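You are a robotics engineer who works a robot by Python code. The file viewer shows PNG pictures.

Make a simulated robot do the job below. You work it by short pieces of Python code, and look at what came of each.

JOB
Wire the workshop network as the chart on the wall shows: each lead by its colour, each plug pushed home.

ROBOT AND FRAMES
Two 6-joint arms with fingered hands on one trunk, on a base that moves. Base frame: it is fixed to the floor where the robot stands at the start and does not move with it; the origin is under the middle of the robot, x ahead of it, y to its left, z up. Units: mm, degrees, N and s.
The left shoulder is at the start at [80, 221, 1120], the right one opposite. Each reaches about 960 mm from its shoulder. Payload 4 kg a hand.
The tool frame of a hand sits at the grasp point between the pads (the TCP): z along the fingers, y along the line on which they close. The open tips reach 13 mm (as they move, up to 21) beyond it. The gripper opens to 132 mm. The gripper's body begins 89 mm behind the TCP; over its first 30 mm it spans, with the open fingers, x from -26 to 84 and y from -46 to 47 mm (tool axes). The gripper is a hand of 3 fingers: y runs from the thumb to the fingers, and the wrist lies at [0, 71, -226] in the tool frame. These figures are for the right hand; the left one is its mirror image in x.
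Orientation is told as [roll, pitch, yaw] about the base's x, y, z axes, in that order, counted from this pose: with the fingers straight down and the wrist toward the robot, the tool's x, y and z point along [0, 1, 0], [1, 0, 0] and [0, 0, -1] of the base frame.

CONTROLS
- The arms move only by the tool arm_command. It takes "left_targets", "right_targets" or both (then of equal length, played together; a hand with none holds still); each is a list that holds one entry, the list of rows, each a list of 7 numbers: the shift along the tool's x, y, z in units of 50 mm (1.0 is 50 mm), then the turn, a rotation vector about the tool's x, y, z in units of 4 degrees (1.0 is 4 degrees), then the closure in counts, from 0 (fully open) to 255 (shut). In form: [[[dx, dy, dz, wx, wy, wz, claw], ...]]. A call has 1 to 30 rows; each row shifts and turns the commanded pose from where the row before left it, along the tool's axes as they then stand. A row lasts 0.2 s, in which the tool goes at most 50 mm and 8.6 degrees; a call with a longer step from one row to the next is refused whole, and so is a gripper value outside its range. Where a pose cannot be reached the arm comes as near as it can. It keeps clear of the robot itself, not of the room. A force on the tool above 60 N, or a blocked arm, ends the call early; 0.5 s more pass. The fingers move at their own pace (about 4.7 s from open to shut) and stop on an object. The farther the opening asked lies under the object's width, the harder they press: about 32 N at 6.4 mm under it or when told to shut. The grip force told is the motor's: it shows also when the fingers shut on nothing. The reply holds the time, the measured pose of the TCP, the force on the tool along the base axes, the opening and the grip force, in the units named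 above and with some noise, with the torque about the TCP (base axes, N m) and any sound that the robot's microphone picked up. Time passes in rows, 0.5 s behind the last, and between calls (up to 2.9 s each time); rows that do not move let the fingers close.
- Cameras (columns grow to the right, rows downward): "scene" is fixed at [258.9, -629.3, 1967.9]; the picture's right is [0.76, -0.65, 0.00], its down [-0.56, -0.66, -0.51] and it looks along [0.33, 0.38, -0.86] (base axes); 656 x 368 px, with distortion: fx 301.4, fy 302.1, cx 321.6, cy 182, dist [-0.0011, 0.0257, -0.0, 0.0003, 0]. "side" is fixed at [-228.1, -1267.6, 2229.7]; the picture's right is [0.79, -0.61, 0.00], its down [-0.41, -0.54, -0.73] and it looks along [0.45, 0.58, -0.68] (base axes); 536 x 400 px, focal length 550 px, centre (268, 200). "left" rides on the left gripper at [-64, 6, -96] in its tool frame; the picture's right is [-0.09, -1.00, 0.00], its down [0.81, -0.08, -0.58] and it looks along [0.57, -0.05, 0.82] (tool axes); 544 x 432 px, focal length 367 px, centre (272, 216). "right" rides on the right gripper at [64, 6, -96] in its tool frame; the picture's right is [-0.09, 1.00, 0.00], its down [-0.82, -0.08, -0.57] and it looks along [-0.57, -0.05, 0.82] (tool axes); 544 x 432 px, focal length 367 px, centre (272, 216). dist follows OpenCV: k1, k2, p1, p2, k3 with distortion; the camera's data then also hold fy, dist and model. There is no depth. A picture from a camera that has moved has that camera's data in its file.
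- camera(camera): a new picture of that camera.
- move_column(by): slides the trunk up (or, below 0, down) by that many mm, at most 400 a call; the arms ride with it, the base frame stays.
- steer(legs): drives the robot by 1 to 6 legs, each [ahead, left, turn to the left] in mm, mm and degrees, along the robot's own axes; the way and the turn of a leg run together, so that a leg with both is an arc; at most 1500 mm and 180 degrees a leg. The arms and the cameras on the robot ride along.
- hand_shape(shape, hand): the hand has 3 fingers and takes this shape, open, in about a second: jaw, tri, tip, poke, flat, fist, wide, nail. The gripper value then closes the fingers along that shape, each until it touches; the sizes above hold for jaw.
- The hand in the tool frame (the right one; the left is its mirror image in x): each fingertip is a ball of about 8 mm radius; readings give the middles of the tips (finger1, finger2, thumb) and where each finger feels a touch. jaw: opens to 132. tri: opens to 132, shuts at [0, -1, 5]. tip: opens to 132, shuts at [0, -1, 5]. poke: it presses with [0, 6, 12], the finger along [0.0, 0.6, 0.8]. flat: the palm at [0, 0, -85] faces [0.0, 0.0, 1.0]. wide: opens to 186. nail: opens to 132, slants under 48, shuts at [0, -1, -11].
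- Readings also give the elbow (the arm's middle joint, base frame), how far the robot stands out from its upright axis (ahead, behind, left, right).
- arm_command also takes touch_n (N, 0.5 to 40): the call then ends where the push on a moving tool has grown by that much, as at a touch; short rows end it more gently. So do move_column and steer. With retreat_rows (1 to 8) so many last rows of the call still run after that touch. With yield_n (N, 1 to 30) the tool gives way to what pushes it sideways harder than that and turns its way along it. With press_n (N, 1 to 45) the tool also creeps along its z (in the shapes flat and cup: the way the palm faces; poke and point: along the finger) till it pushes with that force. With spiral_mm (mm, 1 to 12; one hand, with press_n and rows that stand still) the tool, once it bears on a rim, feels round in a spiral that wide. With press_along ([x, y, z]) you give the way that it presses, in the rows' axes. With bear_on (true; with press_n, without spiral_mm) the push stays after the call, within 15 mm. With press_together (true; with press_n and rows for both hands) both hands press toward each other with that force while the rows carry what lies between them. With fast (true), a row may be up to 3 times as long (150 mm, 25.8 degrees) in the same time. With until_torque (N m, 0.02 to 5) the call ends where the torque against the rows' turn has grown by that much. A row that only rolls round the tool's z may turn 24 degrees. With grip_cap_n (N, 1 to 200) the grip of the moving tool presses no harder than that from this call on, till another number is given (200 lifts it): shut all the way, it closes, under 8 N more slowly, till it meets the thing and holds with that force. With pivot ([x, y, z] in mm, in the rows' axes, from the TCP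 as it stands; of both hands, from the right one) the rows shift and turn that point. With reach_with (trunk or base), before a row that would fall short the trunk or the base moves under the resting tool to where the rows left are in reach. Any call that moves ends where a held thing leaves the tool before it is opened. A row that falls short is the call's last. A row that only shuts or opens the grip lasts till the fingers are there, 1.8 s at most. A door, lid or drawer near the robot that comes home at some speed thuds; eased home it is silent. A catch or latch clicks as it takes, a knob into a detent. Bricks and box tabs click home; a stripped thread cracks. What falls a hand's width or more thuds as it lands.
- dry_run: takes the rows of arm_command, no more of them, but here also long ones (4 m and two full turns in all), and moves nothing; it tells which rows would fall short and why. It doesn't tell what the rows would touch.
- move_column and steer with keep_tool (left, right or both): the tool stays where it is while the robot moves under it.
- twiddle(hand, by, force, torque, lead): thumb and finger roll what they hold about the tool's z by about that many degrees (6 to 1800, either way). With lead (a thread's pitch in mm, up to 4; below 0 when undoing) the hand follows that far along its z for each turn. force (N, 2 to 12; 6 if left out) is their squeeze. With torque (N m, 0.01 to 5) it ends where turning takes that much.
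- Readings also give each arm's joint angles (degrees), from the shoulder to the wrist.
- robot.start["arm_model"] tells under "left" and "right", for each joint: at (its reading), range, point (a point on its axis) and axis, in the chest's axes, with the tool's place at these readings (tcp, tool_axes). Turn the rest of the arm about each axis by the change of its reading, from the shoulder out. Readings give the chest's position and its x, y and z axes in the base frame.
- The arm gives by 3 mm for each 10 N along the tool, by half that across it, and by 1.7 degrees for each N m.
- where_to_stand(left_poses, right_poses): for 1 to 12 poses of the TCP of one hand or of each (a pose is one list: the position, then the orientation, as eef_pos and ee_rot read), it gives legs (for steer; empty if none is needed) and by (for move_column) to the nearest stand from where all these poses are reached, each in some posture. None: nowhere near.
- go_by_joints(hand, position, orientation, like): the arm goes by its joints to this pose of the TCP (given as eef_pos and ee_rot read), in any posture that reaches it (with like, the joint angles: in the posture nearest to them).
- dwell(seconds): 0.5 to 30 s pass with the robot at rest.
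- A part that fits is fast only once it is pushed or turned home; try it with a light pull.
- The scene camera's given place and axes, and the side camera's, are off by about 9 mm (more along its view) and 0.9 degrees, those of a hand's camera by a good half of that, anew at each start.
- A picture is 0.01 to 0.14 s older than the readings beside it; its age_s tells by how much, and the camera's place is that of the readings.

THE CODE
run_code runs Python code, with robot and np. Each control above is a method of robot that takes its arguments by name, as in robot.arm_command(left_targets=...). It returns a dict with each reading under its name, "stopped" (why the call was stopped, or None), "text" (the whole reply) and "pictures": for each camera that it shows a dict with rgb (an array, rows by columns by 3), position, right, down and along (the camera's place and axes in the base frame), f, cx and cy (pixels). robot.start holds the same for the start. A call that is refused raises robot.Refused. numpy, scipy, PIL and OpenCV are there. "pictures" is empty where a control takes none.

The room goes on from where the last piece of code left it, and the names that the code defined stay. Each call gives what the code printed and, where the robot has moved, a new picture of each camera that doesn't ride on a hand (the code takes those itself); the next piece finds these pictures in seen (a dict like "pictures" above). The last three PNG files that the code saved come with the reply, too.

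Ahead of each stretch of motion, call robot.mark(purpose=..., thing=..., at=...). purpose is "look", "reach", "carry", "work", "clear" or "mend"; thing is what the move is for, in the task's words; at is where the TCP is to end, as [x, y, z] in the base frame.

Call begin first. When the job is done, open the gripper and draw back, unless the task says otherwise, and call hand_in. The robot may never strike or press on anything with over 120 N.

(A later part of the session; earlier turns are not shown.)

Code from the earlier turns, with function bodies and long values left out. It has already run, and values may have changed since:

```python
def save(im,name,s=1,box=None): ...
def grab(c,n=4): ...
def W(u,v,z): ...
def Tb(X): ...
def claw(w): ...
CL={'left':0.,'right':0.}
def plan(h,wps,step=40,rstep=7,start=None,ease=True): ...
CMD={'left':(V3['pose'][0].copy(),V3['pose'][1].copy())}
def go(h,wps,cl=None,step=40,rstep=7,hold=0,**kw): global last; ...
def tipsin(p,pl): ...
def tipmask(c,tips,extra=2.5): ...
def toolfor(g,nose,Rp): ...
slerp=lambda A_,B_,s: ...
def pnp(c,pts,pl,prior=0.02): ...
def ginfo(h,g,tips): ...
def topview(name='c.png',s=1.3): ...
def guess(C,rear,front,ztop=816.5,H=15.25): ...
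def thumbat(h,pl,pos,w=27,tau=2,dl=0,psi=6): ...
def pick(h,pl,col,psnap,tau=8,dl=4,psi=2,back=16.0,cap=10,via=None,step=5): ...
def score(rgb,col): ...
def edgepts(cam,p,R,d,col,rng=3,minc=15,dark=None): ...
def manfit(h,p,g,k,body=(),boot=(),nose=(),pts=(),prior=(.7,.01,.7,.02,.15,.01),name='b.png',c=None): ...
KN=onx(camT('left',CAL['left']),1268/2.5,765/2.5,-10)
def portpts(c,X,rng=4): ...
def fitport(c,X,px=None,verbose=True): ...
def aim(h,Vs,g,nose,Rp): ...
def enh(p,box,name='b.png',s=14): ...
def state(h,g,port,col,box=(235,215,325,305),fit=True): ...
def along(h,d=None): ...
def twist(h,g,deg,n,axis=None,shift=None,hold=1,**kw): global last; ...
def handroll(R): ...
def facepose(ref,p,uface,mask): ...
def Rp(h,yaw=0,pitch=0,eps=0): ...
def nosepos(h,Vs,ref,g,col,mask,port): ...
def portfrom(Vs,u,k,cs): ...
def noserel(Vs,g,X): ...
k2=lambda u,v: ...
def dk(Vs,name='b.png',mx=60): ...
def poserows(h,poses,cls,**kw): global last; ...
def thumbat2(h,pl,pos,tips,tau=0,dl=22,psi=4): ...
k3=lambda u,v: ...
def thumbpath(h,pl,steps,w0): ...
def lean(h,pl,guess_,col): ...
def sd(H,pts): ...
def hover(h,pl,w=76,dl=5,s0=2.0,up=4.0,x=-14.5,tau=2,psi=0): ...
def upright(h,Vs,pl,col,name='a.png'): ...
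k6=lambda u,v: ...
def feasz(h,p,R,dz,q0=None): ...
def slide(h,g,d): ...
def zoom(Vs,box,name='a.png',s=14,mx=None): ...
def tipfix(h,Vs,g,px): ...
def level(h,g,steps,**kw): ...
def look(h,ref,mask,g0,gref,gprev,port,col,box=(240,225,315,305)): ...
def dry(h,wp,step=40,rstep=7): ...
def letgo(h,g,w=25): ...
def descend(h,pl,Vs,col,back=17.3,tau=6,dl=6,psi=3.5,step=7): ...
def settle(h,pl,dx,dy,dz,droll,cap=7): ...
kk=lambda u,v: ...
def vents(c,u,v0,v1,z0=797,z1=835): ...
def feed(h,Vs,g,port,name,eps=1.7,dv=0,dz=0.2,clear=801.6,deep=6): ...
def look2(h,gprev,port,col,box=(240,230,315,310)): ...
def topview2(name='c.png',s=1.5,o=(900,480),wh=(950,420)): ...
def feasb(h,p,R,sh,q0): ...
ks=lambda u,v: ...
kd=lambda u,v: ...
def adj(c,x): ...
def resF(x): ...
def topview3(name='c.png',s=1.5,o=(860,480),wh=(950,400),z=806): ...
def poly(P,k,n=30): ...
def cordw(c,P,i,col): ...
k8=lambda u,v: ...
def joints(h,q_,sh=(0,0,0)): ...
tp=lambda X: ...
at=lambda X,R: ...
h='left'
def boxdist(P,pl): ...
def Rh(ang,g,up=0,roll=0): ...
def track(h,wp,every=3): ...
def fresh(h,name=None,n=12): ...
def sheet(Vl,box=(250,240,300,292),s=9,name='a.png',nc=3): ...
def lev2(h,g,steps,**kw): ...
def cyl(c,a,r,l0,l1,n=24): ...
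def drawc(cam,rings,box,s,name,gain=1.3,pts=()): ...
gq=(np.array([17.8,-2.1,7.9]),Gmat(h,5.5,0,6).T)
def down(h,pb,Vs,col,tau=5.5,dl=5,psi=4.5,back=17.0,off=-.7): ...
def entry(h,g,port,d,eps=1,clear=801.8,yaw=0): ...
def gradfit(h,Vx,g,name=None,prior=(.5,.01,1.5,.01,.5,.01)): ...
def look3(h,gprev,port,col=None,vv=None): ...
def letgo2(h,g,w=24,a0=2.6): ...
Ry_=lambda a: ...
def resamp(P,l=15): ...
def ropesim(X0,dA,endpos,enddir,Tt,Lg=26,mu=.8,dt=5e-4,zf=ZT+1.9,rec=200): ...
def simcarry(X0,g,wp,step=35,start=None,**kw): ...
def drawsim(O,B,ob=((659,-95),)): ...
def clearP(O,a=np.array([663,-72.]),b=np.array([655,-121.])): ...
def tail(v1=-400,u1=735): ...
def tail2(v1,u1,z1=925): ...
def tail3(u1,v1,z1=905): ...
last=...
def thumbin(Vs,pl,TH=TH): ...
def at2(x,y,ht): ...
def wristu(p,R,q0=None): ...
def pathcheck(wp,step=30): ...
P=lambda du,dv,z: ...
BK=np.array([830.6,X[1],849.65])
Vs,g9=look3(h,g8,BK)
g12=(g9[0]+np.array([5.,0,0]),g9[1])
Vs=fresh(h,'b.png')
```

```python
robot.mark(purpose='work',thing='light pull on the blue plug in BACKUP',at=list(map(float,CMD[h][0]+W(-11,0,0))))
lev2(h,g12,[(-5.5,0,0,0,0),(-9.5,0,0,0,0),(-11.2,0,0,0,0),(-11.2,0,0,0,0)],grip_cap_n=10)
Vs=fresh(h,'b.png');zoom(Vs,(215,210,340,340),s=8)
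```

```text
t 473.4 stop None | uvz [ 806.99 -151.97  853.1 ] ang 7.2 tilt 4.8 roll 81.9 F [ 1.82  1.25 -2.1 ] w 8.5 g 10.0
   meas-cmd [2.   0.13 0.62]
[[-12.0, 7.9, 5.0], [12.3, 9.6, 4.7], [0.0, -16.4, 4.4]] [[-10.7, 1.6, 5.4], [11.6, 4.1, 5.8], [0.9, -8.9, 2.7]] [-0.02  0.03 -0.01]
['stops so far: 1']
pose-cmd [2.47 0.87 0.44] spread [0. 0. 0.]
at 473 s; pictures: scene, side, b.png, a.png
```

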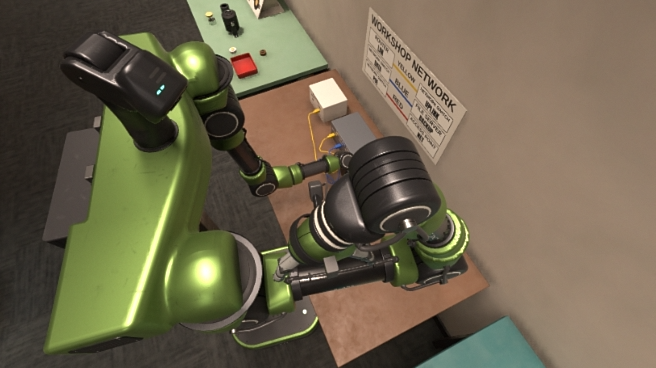

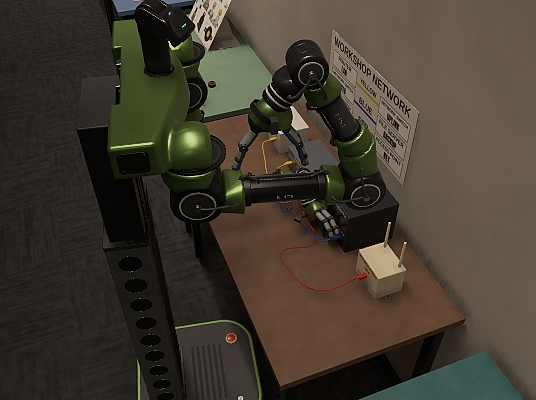

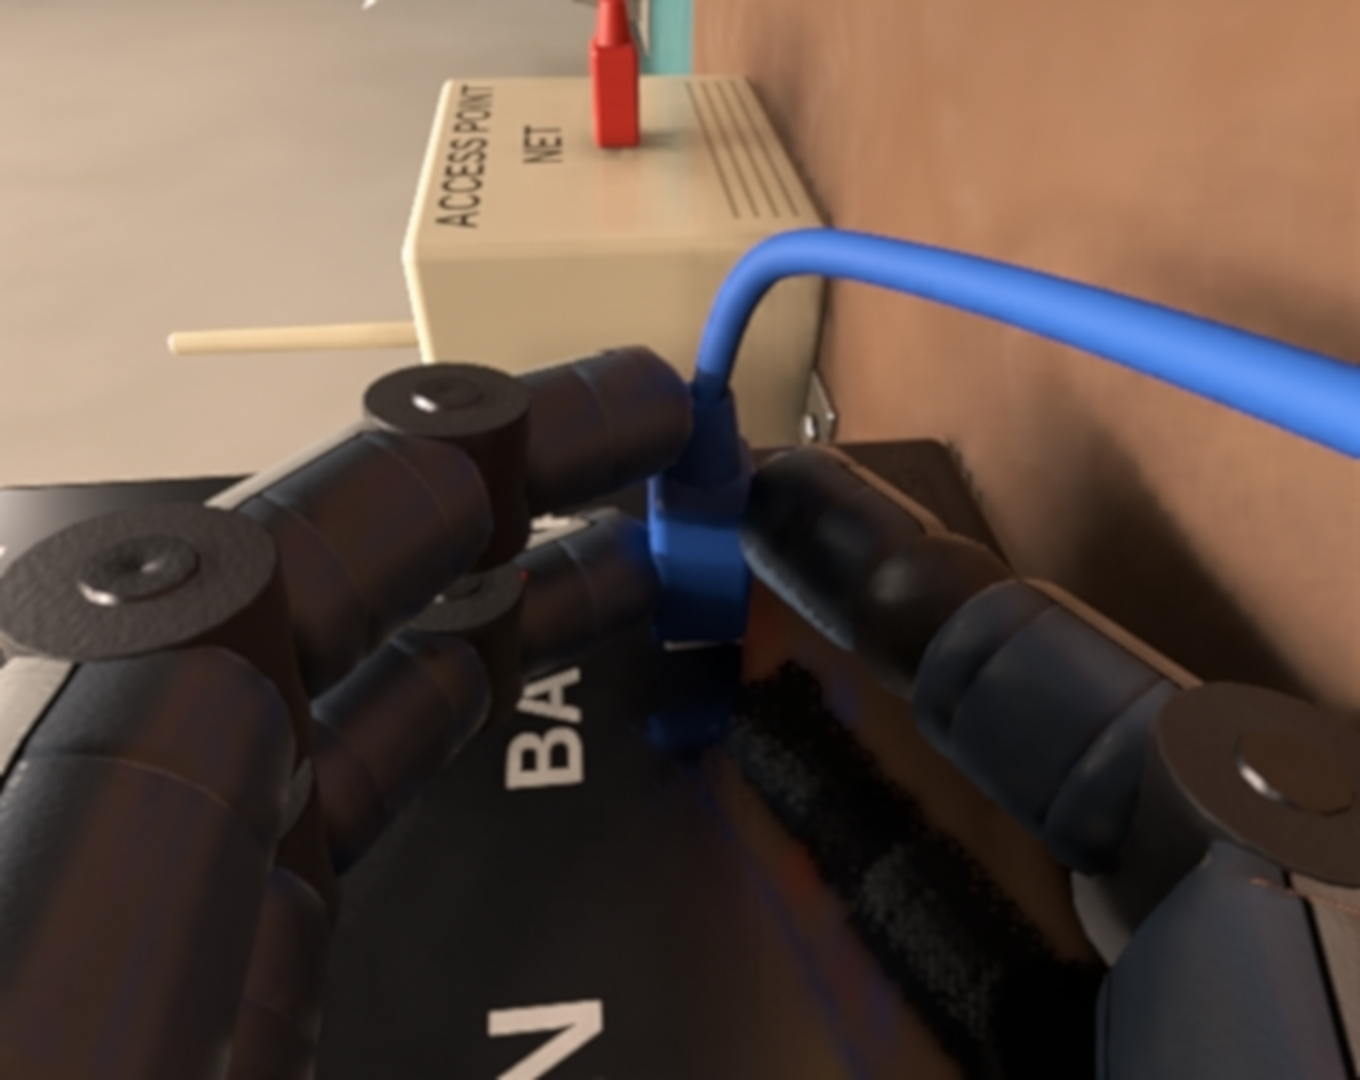

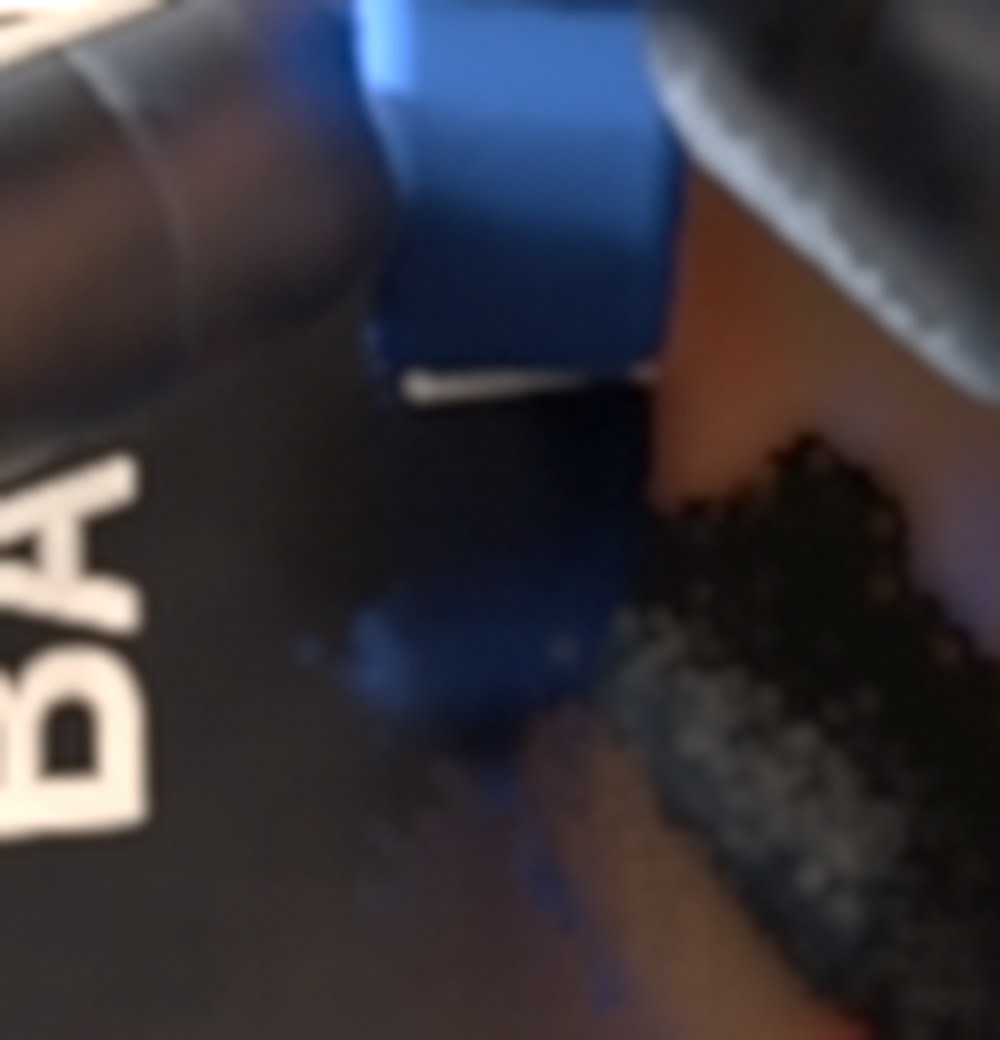

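```python
lev2(h,g12,[(-1.4,0,-.2,0,0),(-1.4,0,-.2,0,0),(-1.4,0,-.2,0,0)])
Vs=fresh(h,'b.png');zoom(Vs,(215,210,340,340),s=8)
print(KN, gq)
L=letgo2(h,g12,a0=3)
q0=list(last[h+'_joint angles'])
for p,R in L:
    r_=wristu(p,R,q0);q0=list(r_[0]);print(Tb(p).round(0),'kn %.0f'%((p+R@KN)[2]-9.4),*r_, 'thumb',Tb(p+R@np.array([0,-21,4.])).round(0))
s=grab('side',8);save(s['rgb'][130:330,230:430],'c.png',5)
```

```text
t 474.3 stop None | uvz [ 806.33 -151.12  854.  ] ang 7.4 tilt 5.0 roll 81.8 F [5.62 1.1  1.3 ] w 8.5 g 10.4
   meas-cmd [2.53 0.23 1.68]
[[-12.0, 7.9, 5.0], [12.3, 9.6, 4.7], [0.0, -16.4, 4.4]] [[-10.3, 2.1, 6.9], [12.2, 3.1, 6.0], [0.8, -9.3, 2.8]] [-0.03 -0.04 -0.02]
['stops so far: 1']
pose-cmd [2.79 0.22 1.46] spread [0. 0. 0.]
[  0.   -46.43 -42.43] (array([17.8, -2.1,  7.9]), array([[ 0.99,  0.1 , -0.1 ],
       [-0.1 ,  0.99,  0.  ],
       [ 0.1 ,  0.01,  1.  ]]))
[ 807. -151.  853.] kn 804 [ 10.   1.   0.  80.  43. -76. -93.] 0.0 [773.  60. 955.] [ 0.1  -0.73  0.67] 807.8 thumb [ 809. -152.  831.]
[ 807. -151.  853.] kn 807 [  9.   1.   0.  84.  38. -77. -90.] 0.0 [773.  52. 969.] [ 0.03 -0.79  0.61] 806.1 thumb [ 809. -150.  832.]
[ 806. -149.  854.] kn 813 [  8.   0.   0.  87.  33. -78. -87.] 0.0 [772.  44. 986.] [-0.01 -0.84  0.54] 804.5 thumb [ 808. -147.  833.]
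[ 803. -143.  857.] kn 820 [  7.  -0.   0.  91.  27. -81. -84.] 0.0 [ 769.   38. 1005.] [-0.06 -0.89  0.45] 802.9 thumb [ 805. -139.  836.]
[ 798. -134.  862.] kn 832 [  6.  -1.   0.  96.  21. -84. -82.] 0.0 [ 764.   31. 1029.] [-0.11 -0.93  0.36] 799.0 thumb [ 800. -127.  842.]
[ 792. -126.  869.] kn 845 [  4.  -2.   0. 101.  15. -88. -79.] 0.0 [ 758.   21. 1052.] [-0.15 -0.96  0.25] 794.1 thumb [ 794. -118.  849.]
[ 787. -124.  873.] kn 853 [  2.  -3.   0. 103.  11. -91. -78.] 0.0 [ 753.   10. 1066.] [-0.18 -0.97  0.19] 789.7 thumb [ 789. -114.  854.]
at 474 s; pictures: scene, side, b.png, a.png, c.png
```

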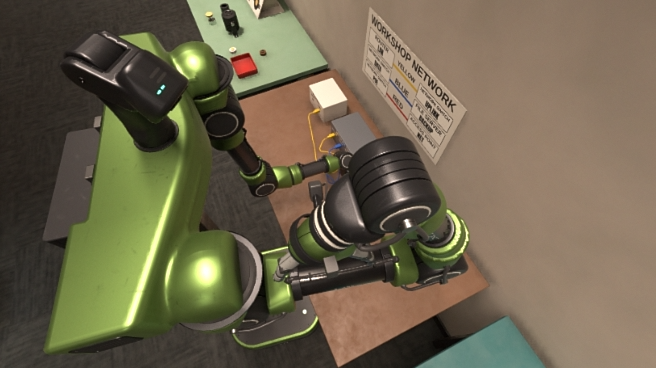

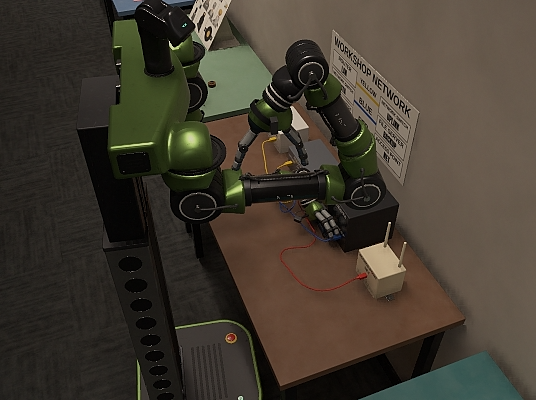

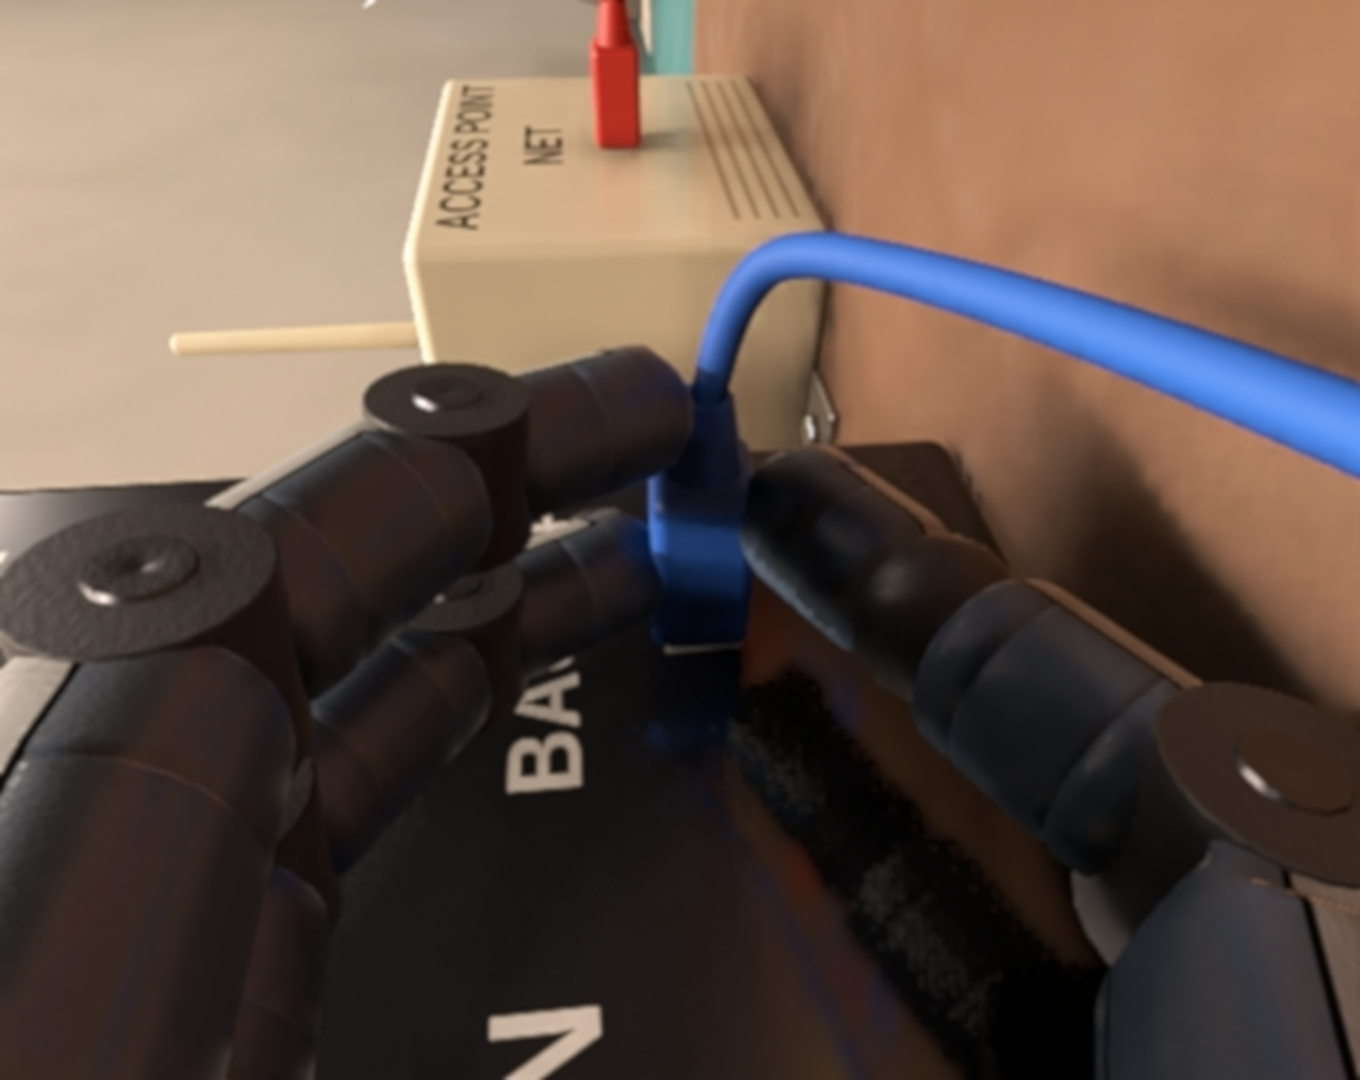

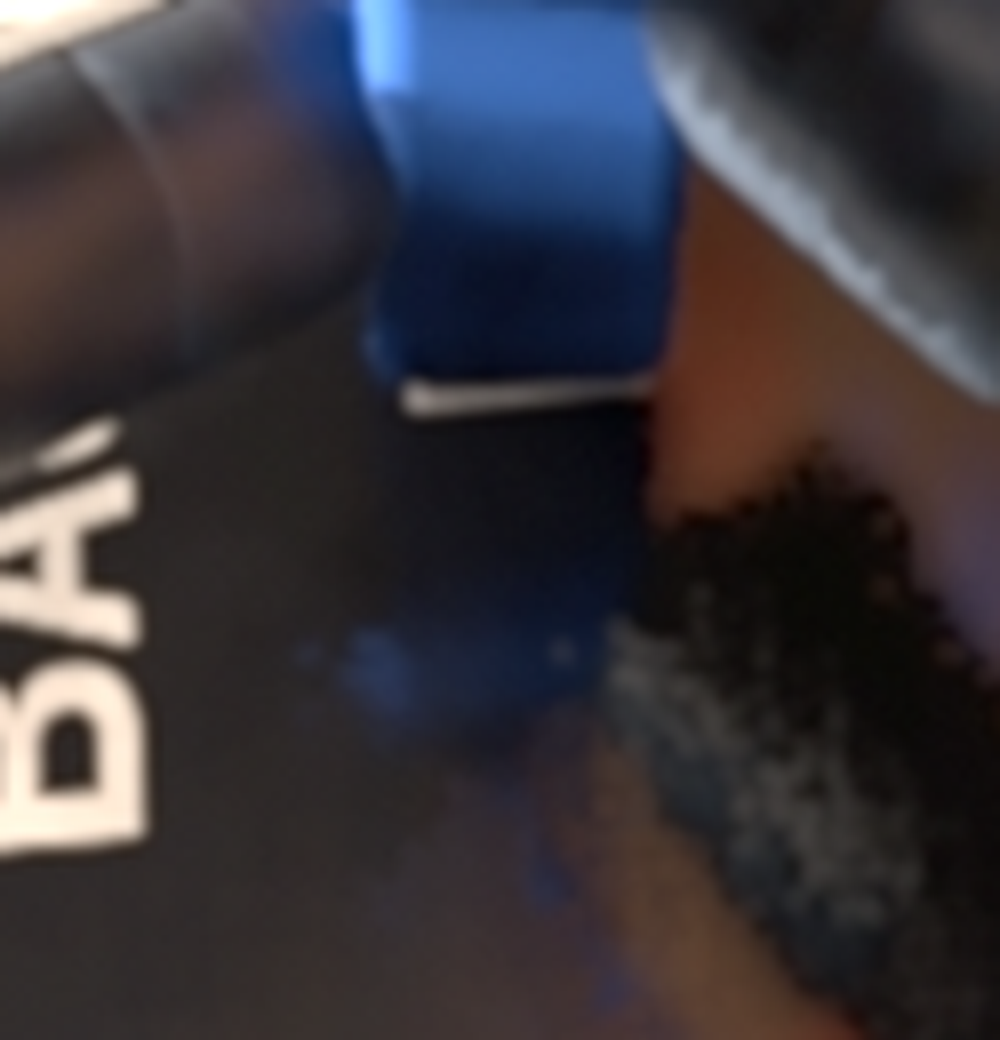

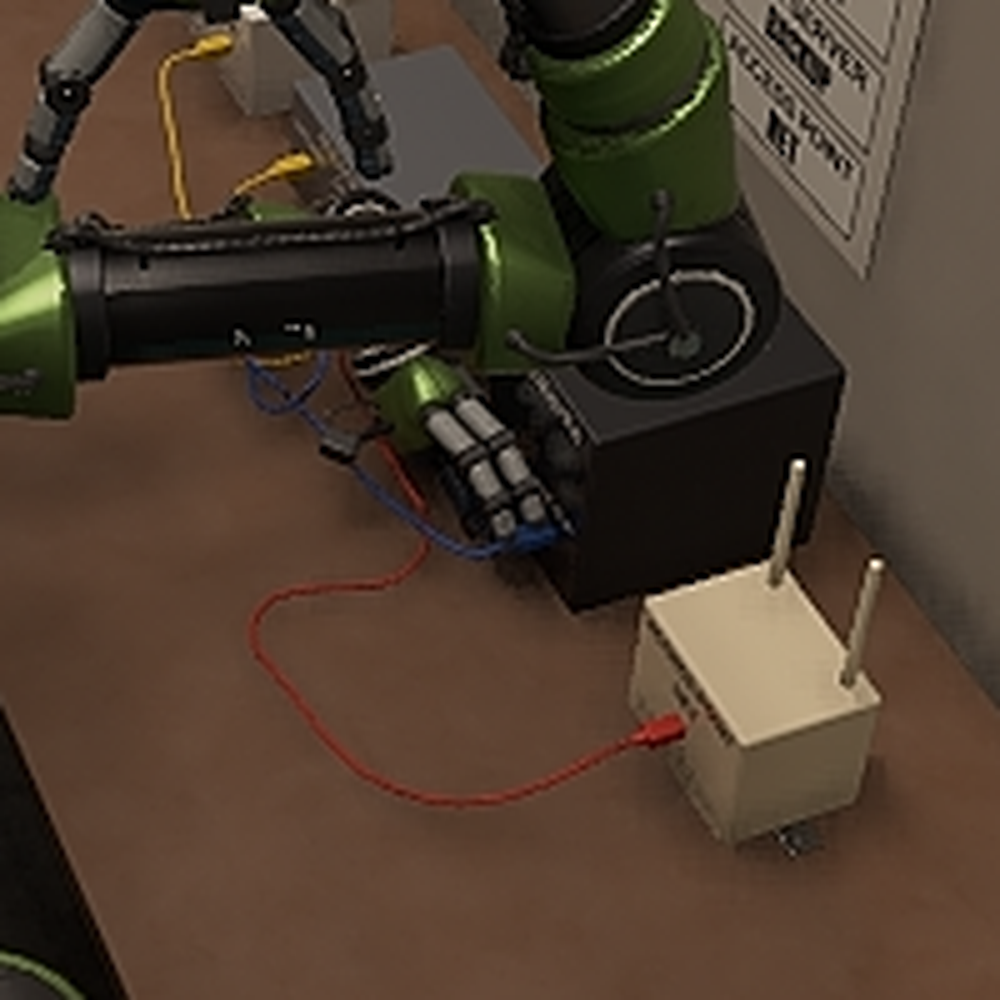

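```python
L0=level(h,g12,[(4,0.2,.2,0,0),(6.5,0.3,.3,0,0),(6.5,0.3,.3,0,0)],dry=True)
L=level(h,g12,[(3.6,0.5,0.5,0,1.5),(3.2,0.5,.5,0,5.5),(2.5,2.5,1,0,10),(1,9,2.5,0,15),(-3,19,6,0,21),(-8,28,13,0,27),(-13,33,24,0,31),(-20,35,45,0,35)],dry=True)
robot.mark(purpose='clear',thing='blue plug in FILE SERVER BACKUP',at=list(map(float,L[-1][0])))
poserows(h,L0+L,[255]*3+[claw(24)]*len(L))
print([l for l in last['text'].split('\n') if not l.startswith(('left','right','time','trunk','robot x','stands','chest'))])
Vs=fresh(h,'b.png')
s=grab('side',8);save(s['rgb'][130:330,230:430],'c.png',5)
```

```text
t 477.1 stop None | uvz [ 782.14 -119.59  902.1 ] ang 3.6 tilt 7.9 roll 47.5 F [ 0.74 -0.41  0.6 ] w 24.4 g 0.0
   meas-cmd [-1.13 -0.28  1.19]
['stops so far: 1']
pose-cmd [-0.34  0.1   0.88] spread [0. 0. 0.]
at 477 s; pictures: scene, side, b.png, c.png
```

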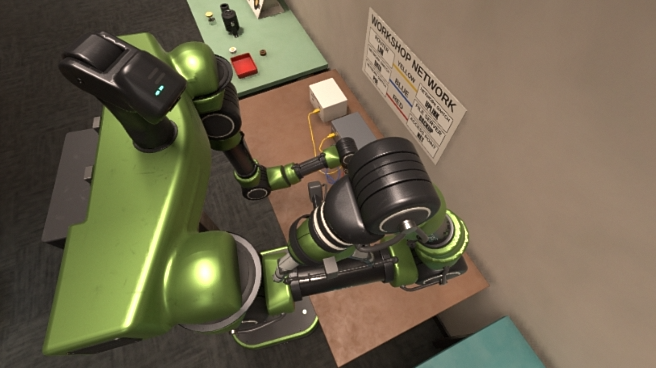

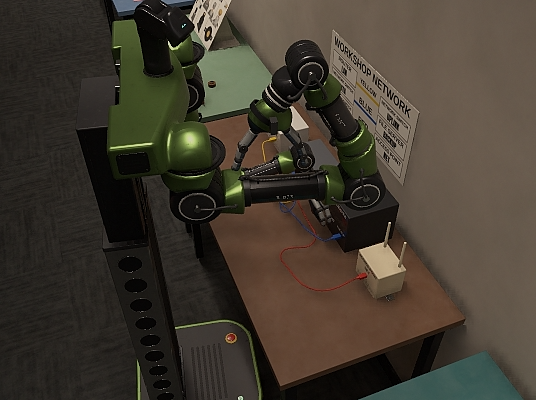

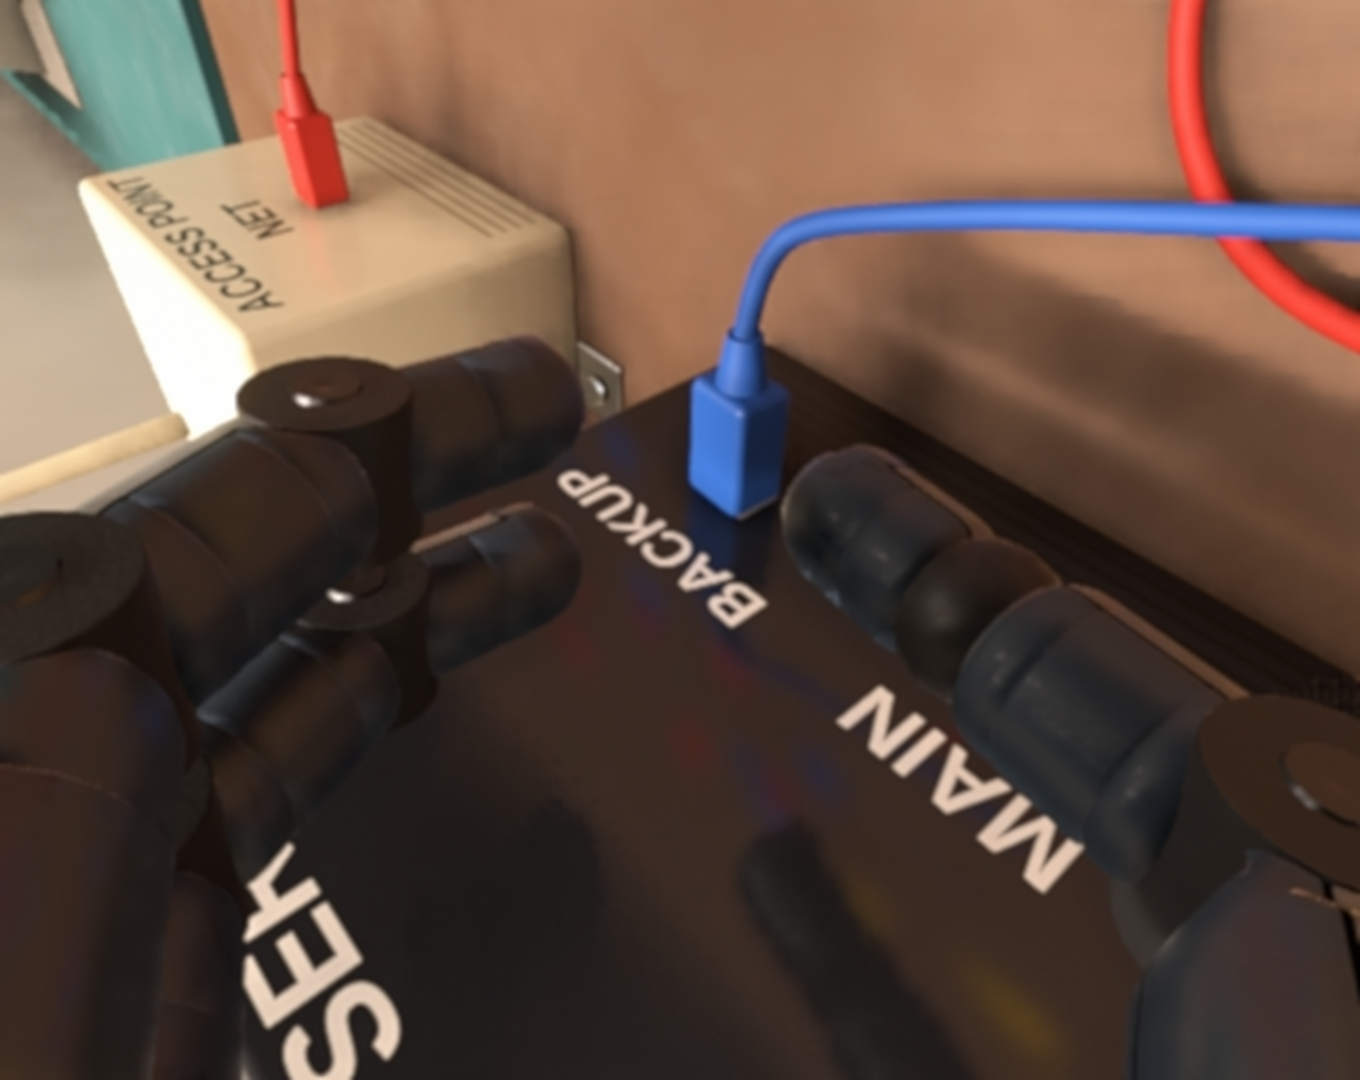

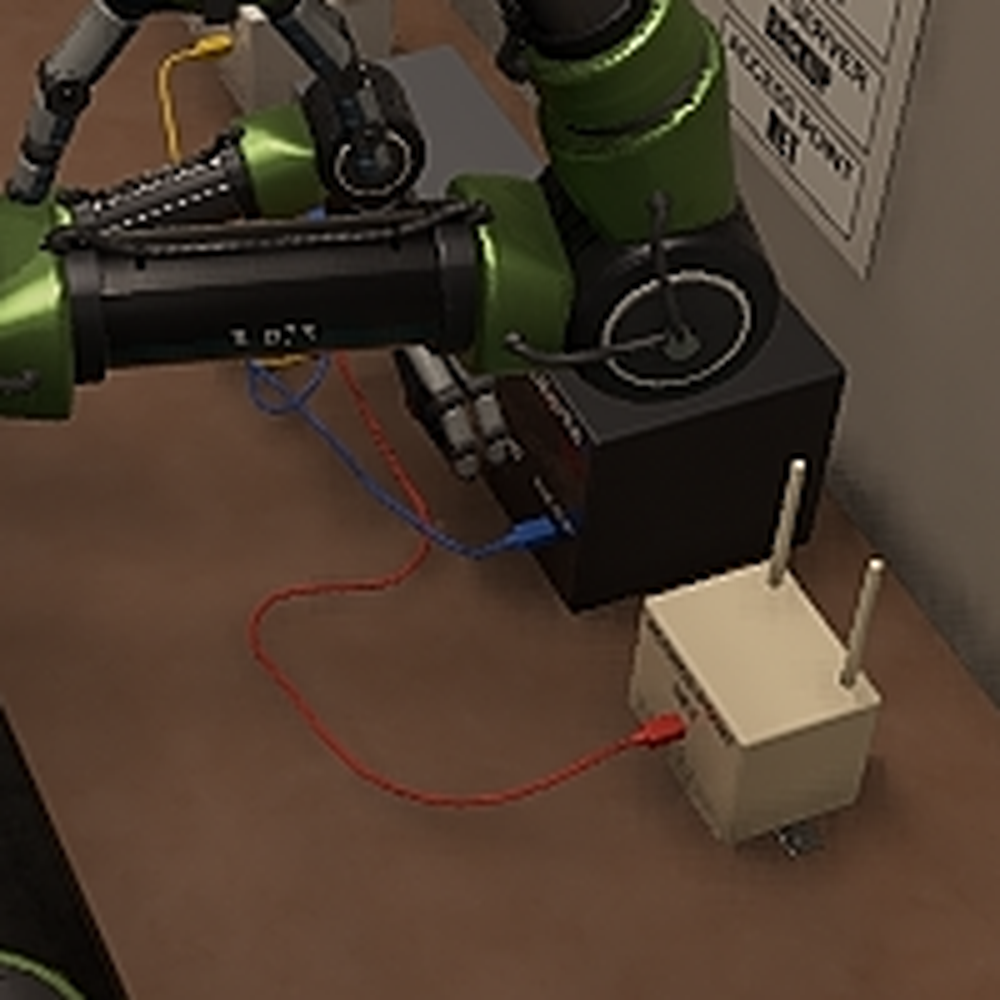

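```python
print(Tb(np.array(last['right_eef_pos'])) if 'right_eef_pos' in last else [k for k in last])
wp=[(W(745,-90,950),Rh(0,gq,12,-35)),(W(670,40,975),Rh(0,gq,22,-15)),(W(600,215,970),Rh(0,gq,28,0))]
pathcheck(wp,40)
print(dry(h,wp))
```

```text
[ 473.63 -415.24 1475.7 ]
[ 784. -119.  901.] kn 885 [  1.  -2.   0. 109.   7. -98. -77.] 0.0 [ 750.    1. 1102.] [-0.2  -0.97  0.12] 787.1
[ 778. -117.  912.] kn 899 [ -0.  -3.   0. 113.   4. -98. -77.] 0.0 [ 736.   -5. 1117.] [-0.21 -0.98  0.06] 772.9
[ 765. -108.  931.] kn 923 [ -2.  -6.   0. 120.  -2. -99. -78.] 0.0 [ 708.  -12. 1141.] [-0.2  -0.98 -0.03] 744.9
[748. -93. 948.] kn 946 [ -5. -10.   0. 127.  -9. -99. -78.] 0.0 [ 675.  -17. 1161.] [-0.2  -0.97 -0.14] 712.0
[729. -69. 959.] kn 962 [ -6. -14.   0. 133. -15. -99. -79.] 0.0 [ 642.  -15. 1172.] [-0.16 -0.96 -0.23] 678.0
[707. -33. 968.] kn 977 [ -6. -20.   0. 139. -22. -97. -81.] 0.0 [ 608.   -2. 1181.] [-0.09 -0.94 -0.33] 642.3
[685.   9. 973.] kn 988 [ -3. -26.   0. 143. -27. -93. -83.] 0.0 [ 576.   16. 1184.] [-0.01 -0.91 -0.41] 608.6
[666.  48. 975.] kn 993 [  2. -32.   0. 146. -29. -87. -85.] 0.0 [ 550.   36. 1181.] [ 0.06 -0.89 -0.44] 583.9
[649.  85. 975.] kn 996 [  9. -37.   0. 147. -30. -79. -88.] 0.022 [ 527.   58. 1176.] [ 0.15 -0.87 -0.47] 563.2
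[633. 124. 974.] kn 998 [ 21. -42.   0. 147. -28. -70. -95.] 0.045 [ 507.   81. 1170.] [ 0.28 -0.85 -0.45] 545.2
[618. 163. 973.] kn 999 [  36.  -44.    0.  147.  -22.  -59. -107.] 0.034 [ 489.  108. 1164.] [ 0.47 -0.8  -0.37] 535.4
[606. 197. 971.] kn 999 [  51.  -44.    0.  147.  -11.  -53. -122.] 0.0 [ 475.  133. 1158.] [ 0.67 -0.72 -0.19] 529.0
[600. 215. 970.] kn 998 [  58.  -42.    0.  146.   -5.  -51. -130.] 0.0 [ 469.  147. 1155.] [ 0.75 -0.66 -0.08] 524.9
12 left hand would fall short: row 8, 9, 10, 11, 12 (row 8: joint 3 at its end (1 is at the shoulder); short by 38.0 mm and 4.0 degrees; no clear posture reaches the last pose from here; it does with the base -71.0 mm ahead and 71.0 to the left; it does with the tool turned by [-5.0, -14.0, -1.0] degrees about the base axes; with reach_with the robot looks for a place from which the rows are in reach)
left fingertips at the last pose, as now bent (base frame): [[619.0, 23.0, 959.0], [637.0, 15.0, 973.0], [642.0, 57.0, 969.0]]
False
at 477 s; pictures: scene, side
```

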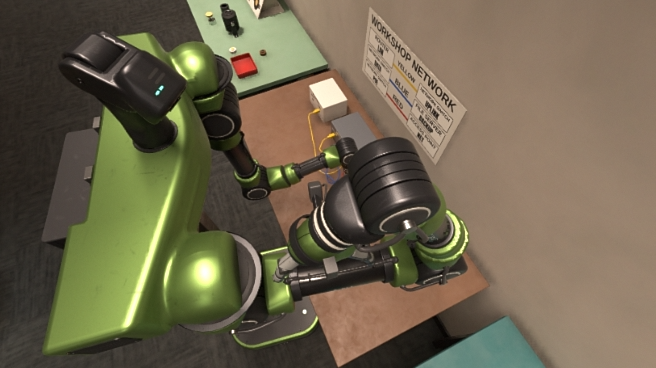

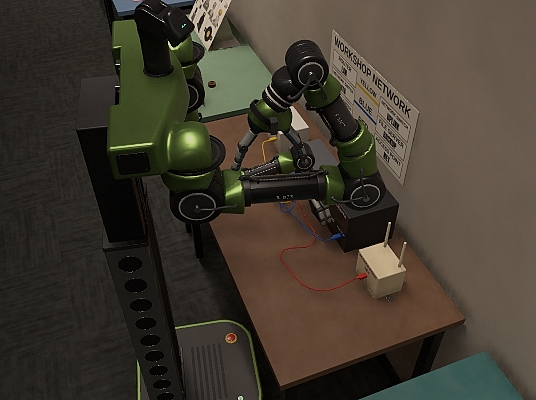

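```python
for wp in ([(W(755,-90,955),Rh(0,gq,8,-35)),(W(715,20,985),Rh(5,gq,10,-15)),(W(690,150,990),Rh(15,gq,14,0))],
           [(W(755,-90,955),Rh(0,gq,8,-35)),(W(715,0,985),Rh(10,gq,10,-15)),(W(690,90,985),Rh(30,gq,18,0))]):
    pathcheck(wp,40)
    print(dry(h,wp))
    p,R=wp[-1];c=p+R@np.array([-64,6,-96.]);rt=R@np.array([-.09,-1,0]);dn=R@np.array([.81,-.08,-.58]);al=R@np.array([.57,-.05,.82])
    for v in (436,266,200,66,-158):
        d=W(830,v,850)-c;print(v,round(272+367*d@rt/(d@al)),round(216+367*d@dn/(d@al)))
```

```text
[ 784. -119.  901.] kn 885 [  1.  -2.   0. 109.   7. -98. -77.] 0.0 [ 750.    1. 1102.] [-0.2  -0.97  0.12] 787.1
[ 778. -116.  914.] kn 901 [ -0.  -3.   0. 113.   4. -99. -77.] 0.0 [ 738.   -5. 1119.] [-0.21 -0.98  0.06] 775.3
[ 767. -106.  937.] kn 929 [  -2.   -5.    0.  120.   -2. -101.  -79.] 0.0 [ 716.  -12. 1148.] [-0.2  -0.98 -0.03] 753.0
[754. -89. 956.] kn 955 [  -4.   -6.    0.  126.   -9. -105.  -80.] 0.0 [ 694.  -17. 1174.] [-0.17 -0.98 -0.14] 730.1
[740. -60. 969.] kn 975 [  -4.   -8.    0.  131.  -17. -109.  -82.] 0.0 [ 675.  -16. 1193.] [-0.09 -0.97 -0.25] 709.6
[726. -20. 980.] kn 992 [  -3.   -9.    0.  135.  -24. -112.  -86.] 0.0 [ 659.   -6. 1206.] [ 0.02 -0.94 -0.33] 691.6
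[715.  20. 985.] kn 1004 [  -1.  -11.    0.  138.  -31. -113.  -89.] 0.0 [ 646.    6. 1211.] [ 0.13 -0.9  -0.41] 681.9
[706.  58. 987.] kn 1011 [   1.  -13.    0.  139.  -37. -111.  -92.] 0.0 [ 637.   20. 1211.] [ 0.22 -0.85 -0.49] 674.4
[698.  98. 989.] kn 1017 [   5.  -15.    0.  140.  -41. -109.  -93.] 0.0 [ 631.   36. 1208.] [ 0.3  -0.79 -0.54] 670.3
[692. 132. 990.] kn 1020 [   9.  -16.    0.  140.  -44. -107.  -94.] 0.0 [ 628.   53. 1204.] [ 0.37 -0.73 -0.58] 670.7
[690. 150. 990.] kn 1022 [  11.  -16.    0.  140.  -46. -105.  -95.] 0.0 [ 628.   63. 1201.] [ 0.41 -0.69 -0.6 ] 672.1
10 every row is in reach
True
436 520 219
266 361 190
200 290 178
66 127 149
-158 -221 88
[ 784. -119.  901.] kn 885 [  1.  -2.   0. 109.   7. -98. -77.] 0.0 [ 750.    1. 1102.] [-0.2  -0.97  0.12] 787.1
[ 777. -114.  916.] kn 903 [ -0.  -3.   0. 113.   3. -99. -78.] 0.0 [ 737.   -4. 1122.] [-0.2  -0.98  0.05] 773.7
[ 765. -102.  941.] kn 935 [  -2.   -5.    0.  121.   -3. -102.  -79.] 0.0 [ 712.  -12. 1154.] [-0.2  -0.98 -0.05] 748.9
[750. -83. 960.] kn 961 [  -4.   -7.    0.  127.  -11. -106.  -80.] 0.0 [ 688.  -19. 1180.] [-0.15 -0.97 -0.17] 723.8
[736. -53. 974.] kn 982 [  -6.   -8.    0.  132.  -20. -111.  -81.] 0.0 [ 669.  -21. 1199.] [-0.08 -0.95 -0.28] 703.0
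[722. -20. 983.] kn 998 [  -6.   -9.    0.  135.  -29. -115.  -82.] 0.015 [ 655.  -20. 1210.] [ 0.02 -0.92 -0.39] 687.4
[712.   9. 985.] kn 1006 [  -7.  -11.    0.  137.  -37. -115.  -82.] 0.057 [ 645.  -20. 1210.] [ 0.1  -0.87 -0.49] 679.8
[703.  35. 985.] kn 1010 [  -8.  -12.    0.  137.  -44. -115.  -80.] 0.089 [ 639.  -21. 1206.] [ 0.15 -0.81 -0.57] 674.8
[696.  60. 985.] kn 1013 [  -8.  -13.    0.  137.  -50. -115.  -77.] 0.127 [ 637.  -20. 1200.] [ 0.2  -0.75 -0.64] 673.5
[692.  80. 985.] kn 1015 [  -8.  -13.    0.  136.  -55. -115.  -74.] 0.164 [ 638.  -19. 1193.] [ 0.24 -0.69 -0.69] 675.7
[690.  90. 985.] kn 1016 [  -7.  -13.    0.  135.  -57. -115.  -72.] 0.185 [ 640.  -18. 1190.] [ 0.26 -0.65 -0.71] 678.2
10 left hand would fall short: row 5, 6, 7, 8, 9 (row 5: joint 5 at its end (1 is at the shoulder); short by 6.0 mm and 2.0 degrees; the last pose is in reach with the trunk moved by 100.0 mm; with reach_with the robot looks for a place from which the rows are in reach)
left fingertips at the last pose, as now bent (base frame): [[679.0, -127.0, 976.0], [701.0, -124.0, 986.0], [684.0, -85.0, 983.0]]
False
436 472 244
266 360 205
200 304 185
66 156 134
-158 -282 -18
at 477 s; pictures: scene, side
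```

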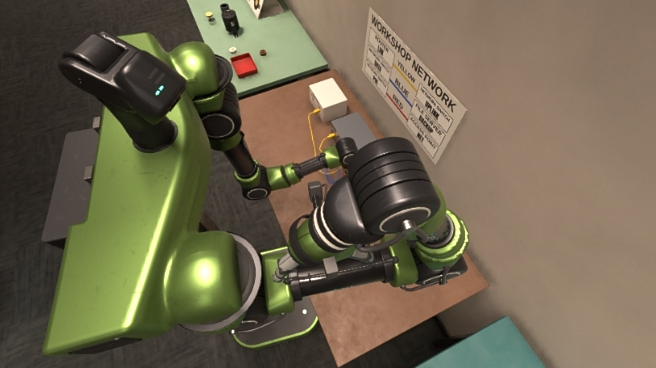

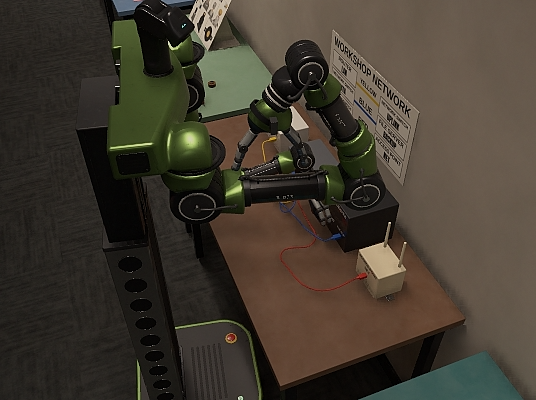

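```python
wp=[(W(755,-90,955),Rh(0,gq,8,-35)),(W(715,20,985),Rh(5,gq,10,-15)),(W(690,170,990),Rh(15,gq,15,0))]
rows,PP,RR=plan(h,wp,30,7,start=CMD[h]);q0=list(last[h+'_joint angles']);zs=[]
for p,R in zip(PP,RR):
    q_,e=feasz(h,p,R,0,q0);q0=list(q_);P_,A_=joints(h,q_);zs.append(Tb(P_)[:,2].min())
print(np.round(zs),Tb(np.array(last['left_elbow'])))
if dry(h,wp,30) and min(zs)>min(zs[0]-15,900):
    robot.mark(purpose='clear',thing='left hand clear of the leads',at=list(map(float,wp[-1][0])))
    go(h,wp,cl=0,step=30,hold=3)
    print(last['text'])
    Vs=fresh(h,'b.png')
    topview3()
```

```text
[1033. 1037. 1037. 1037. 1037. 1037. 1038. 1039. 1040. 1041. 1043. 1044. 1044.] [ 410.95   57.94 1032.6 ]
12 every row is in reach
t 480.1 stop None | uvz [687.51 166.8  992.3 ] ang 8.6 tilt 20.6 roll -1.8 F [ 0.31 -1.06 -0.1 ] w 131.4 g 0.1
   meas-cmd [-2.53 -3.07  2.39] [ 0.29 -0.13  0.15]
time: 480.1
left_eef_pos: [706.8, -30.4, 992.3]
left_ee_rot: [20.6, 1.8, -96.8]
left_contact_force: [0.0, -1.1, -0.1]
left_mean force: [0.11, 0.47, 0.13]
left_wrist_torque: [-0.02, 0.03, 0.01]
left_width: 131.4
left_gripper_force: 0.1
left_shape: tip
left_fingertips: [[-12.4, 73.5, 4.2], [12.4, 74.2, 4.8], [0.4, -75.4, 3.9]]
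left_joint angles: [14.3, -17.4, 0.0, 141.3, -44.9, -102.7, -95.8]
left_elbow: [318.2, -32.1, 1045.1]
right_eef_pos: [340.2, -530.1, 1475.7]
right_ee_rot: [-0.1, 0.1, -26.7]
right_contact_force: [0.9, 0.0, 0.5]
right_mean force: [0.01, 0.02, -0.14]
right_wrist_torque: [-0.03, 0.01, -0.01]
right_width: 131.9
right_gripper_force: 0.0
right_shape: jaw
right_fingertips: [[12.2, 74.7, 4.8], [-12.3, 74.2, 4.4], [0.3, -74.3, 4.3]]
right_joint angles: [2.9, 80.3, 0.0, 129.9, 2.0, 109.7, -1.5]
right_elbow: [526.4, -631.5, 1386.3]
left joints allow a turn about the tool's z of: [20.0, -10.0]
trunk travel left (down, up): [-665.0, 175.0]
robot x, y, heading: [223.9, -210.4, -26.6]
stands out: [530.0, 290.0, 463.0, 296.0]
chest position: [224.7, -211.3, 1413.0]
chest axes: [[0.8934, -0.4493, -0.0019], [0.4493, 0.8934, 0.0], [0.0017, -0.0009, 1.0]]
stops so far: 1
pose-cmd [-2.57 -2.94  2.48] spread [0. 0. 0.]
at 480 s; pictures: scene, side, b.png, c.png
```

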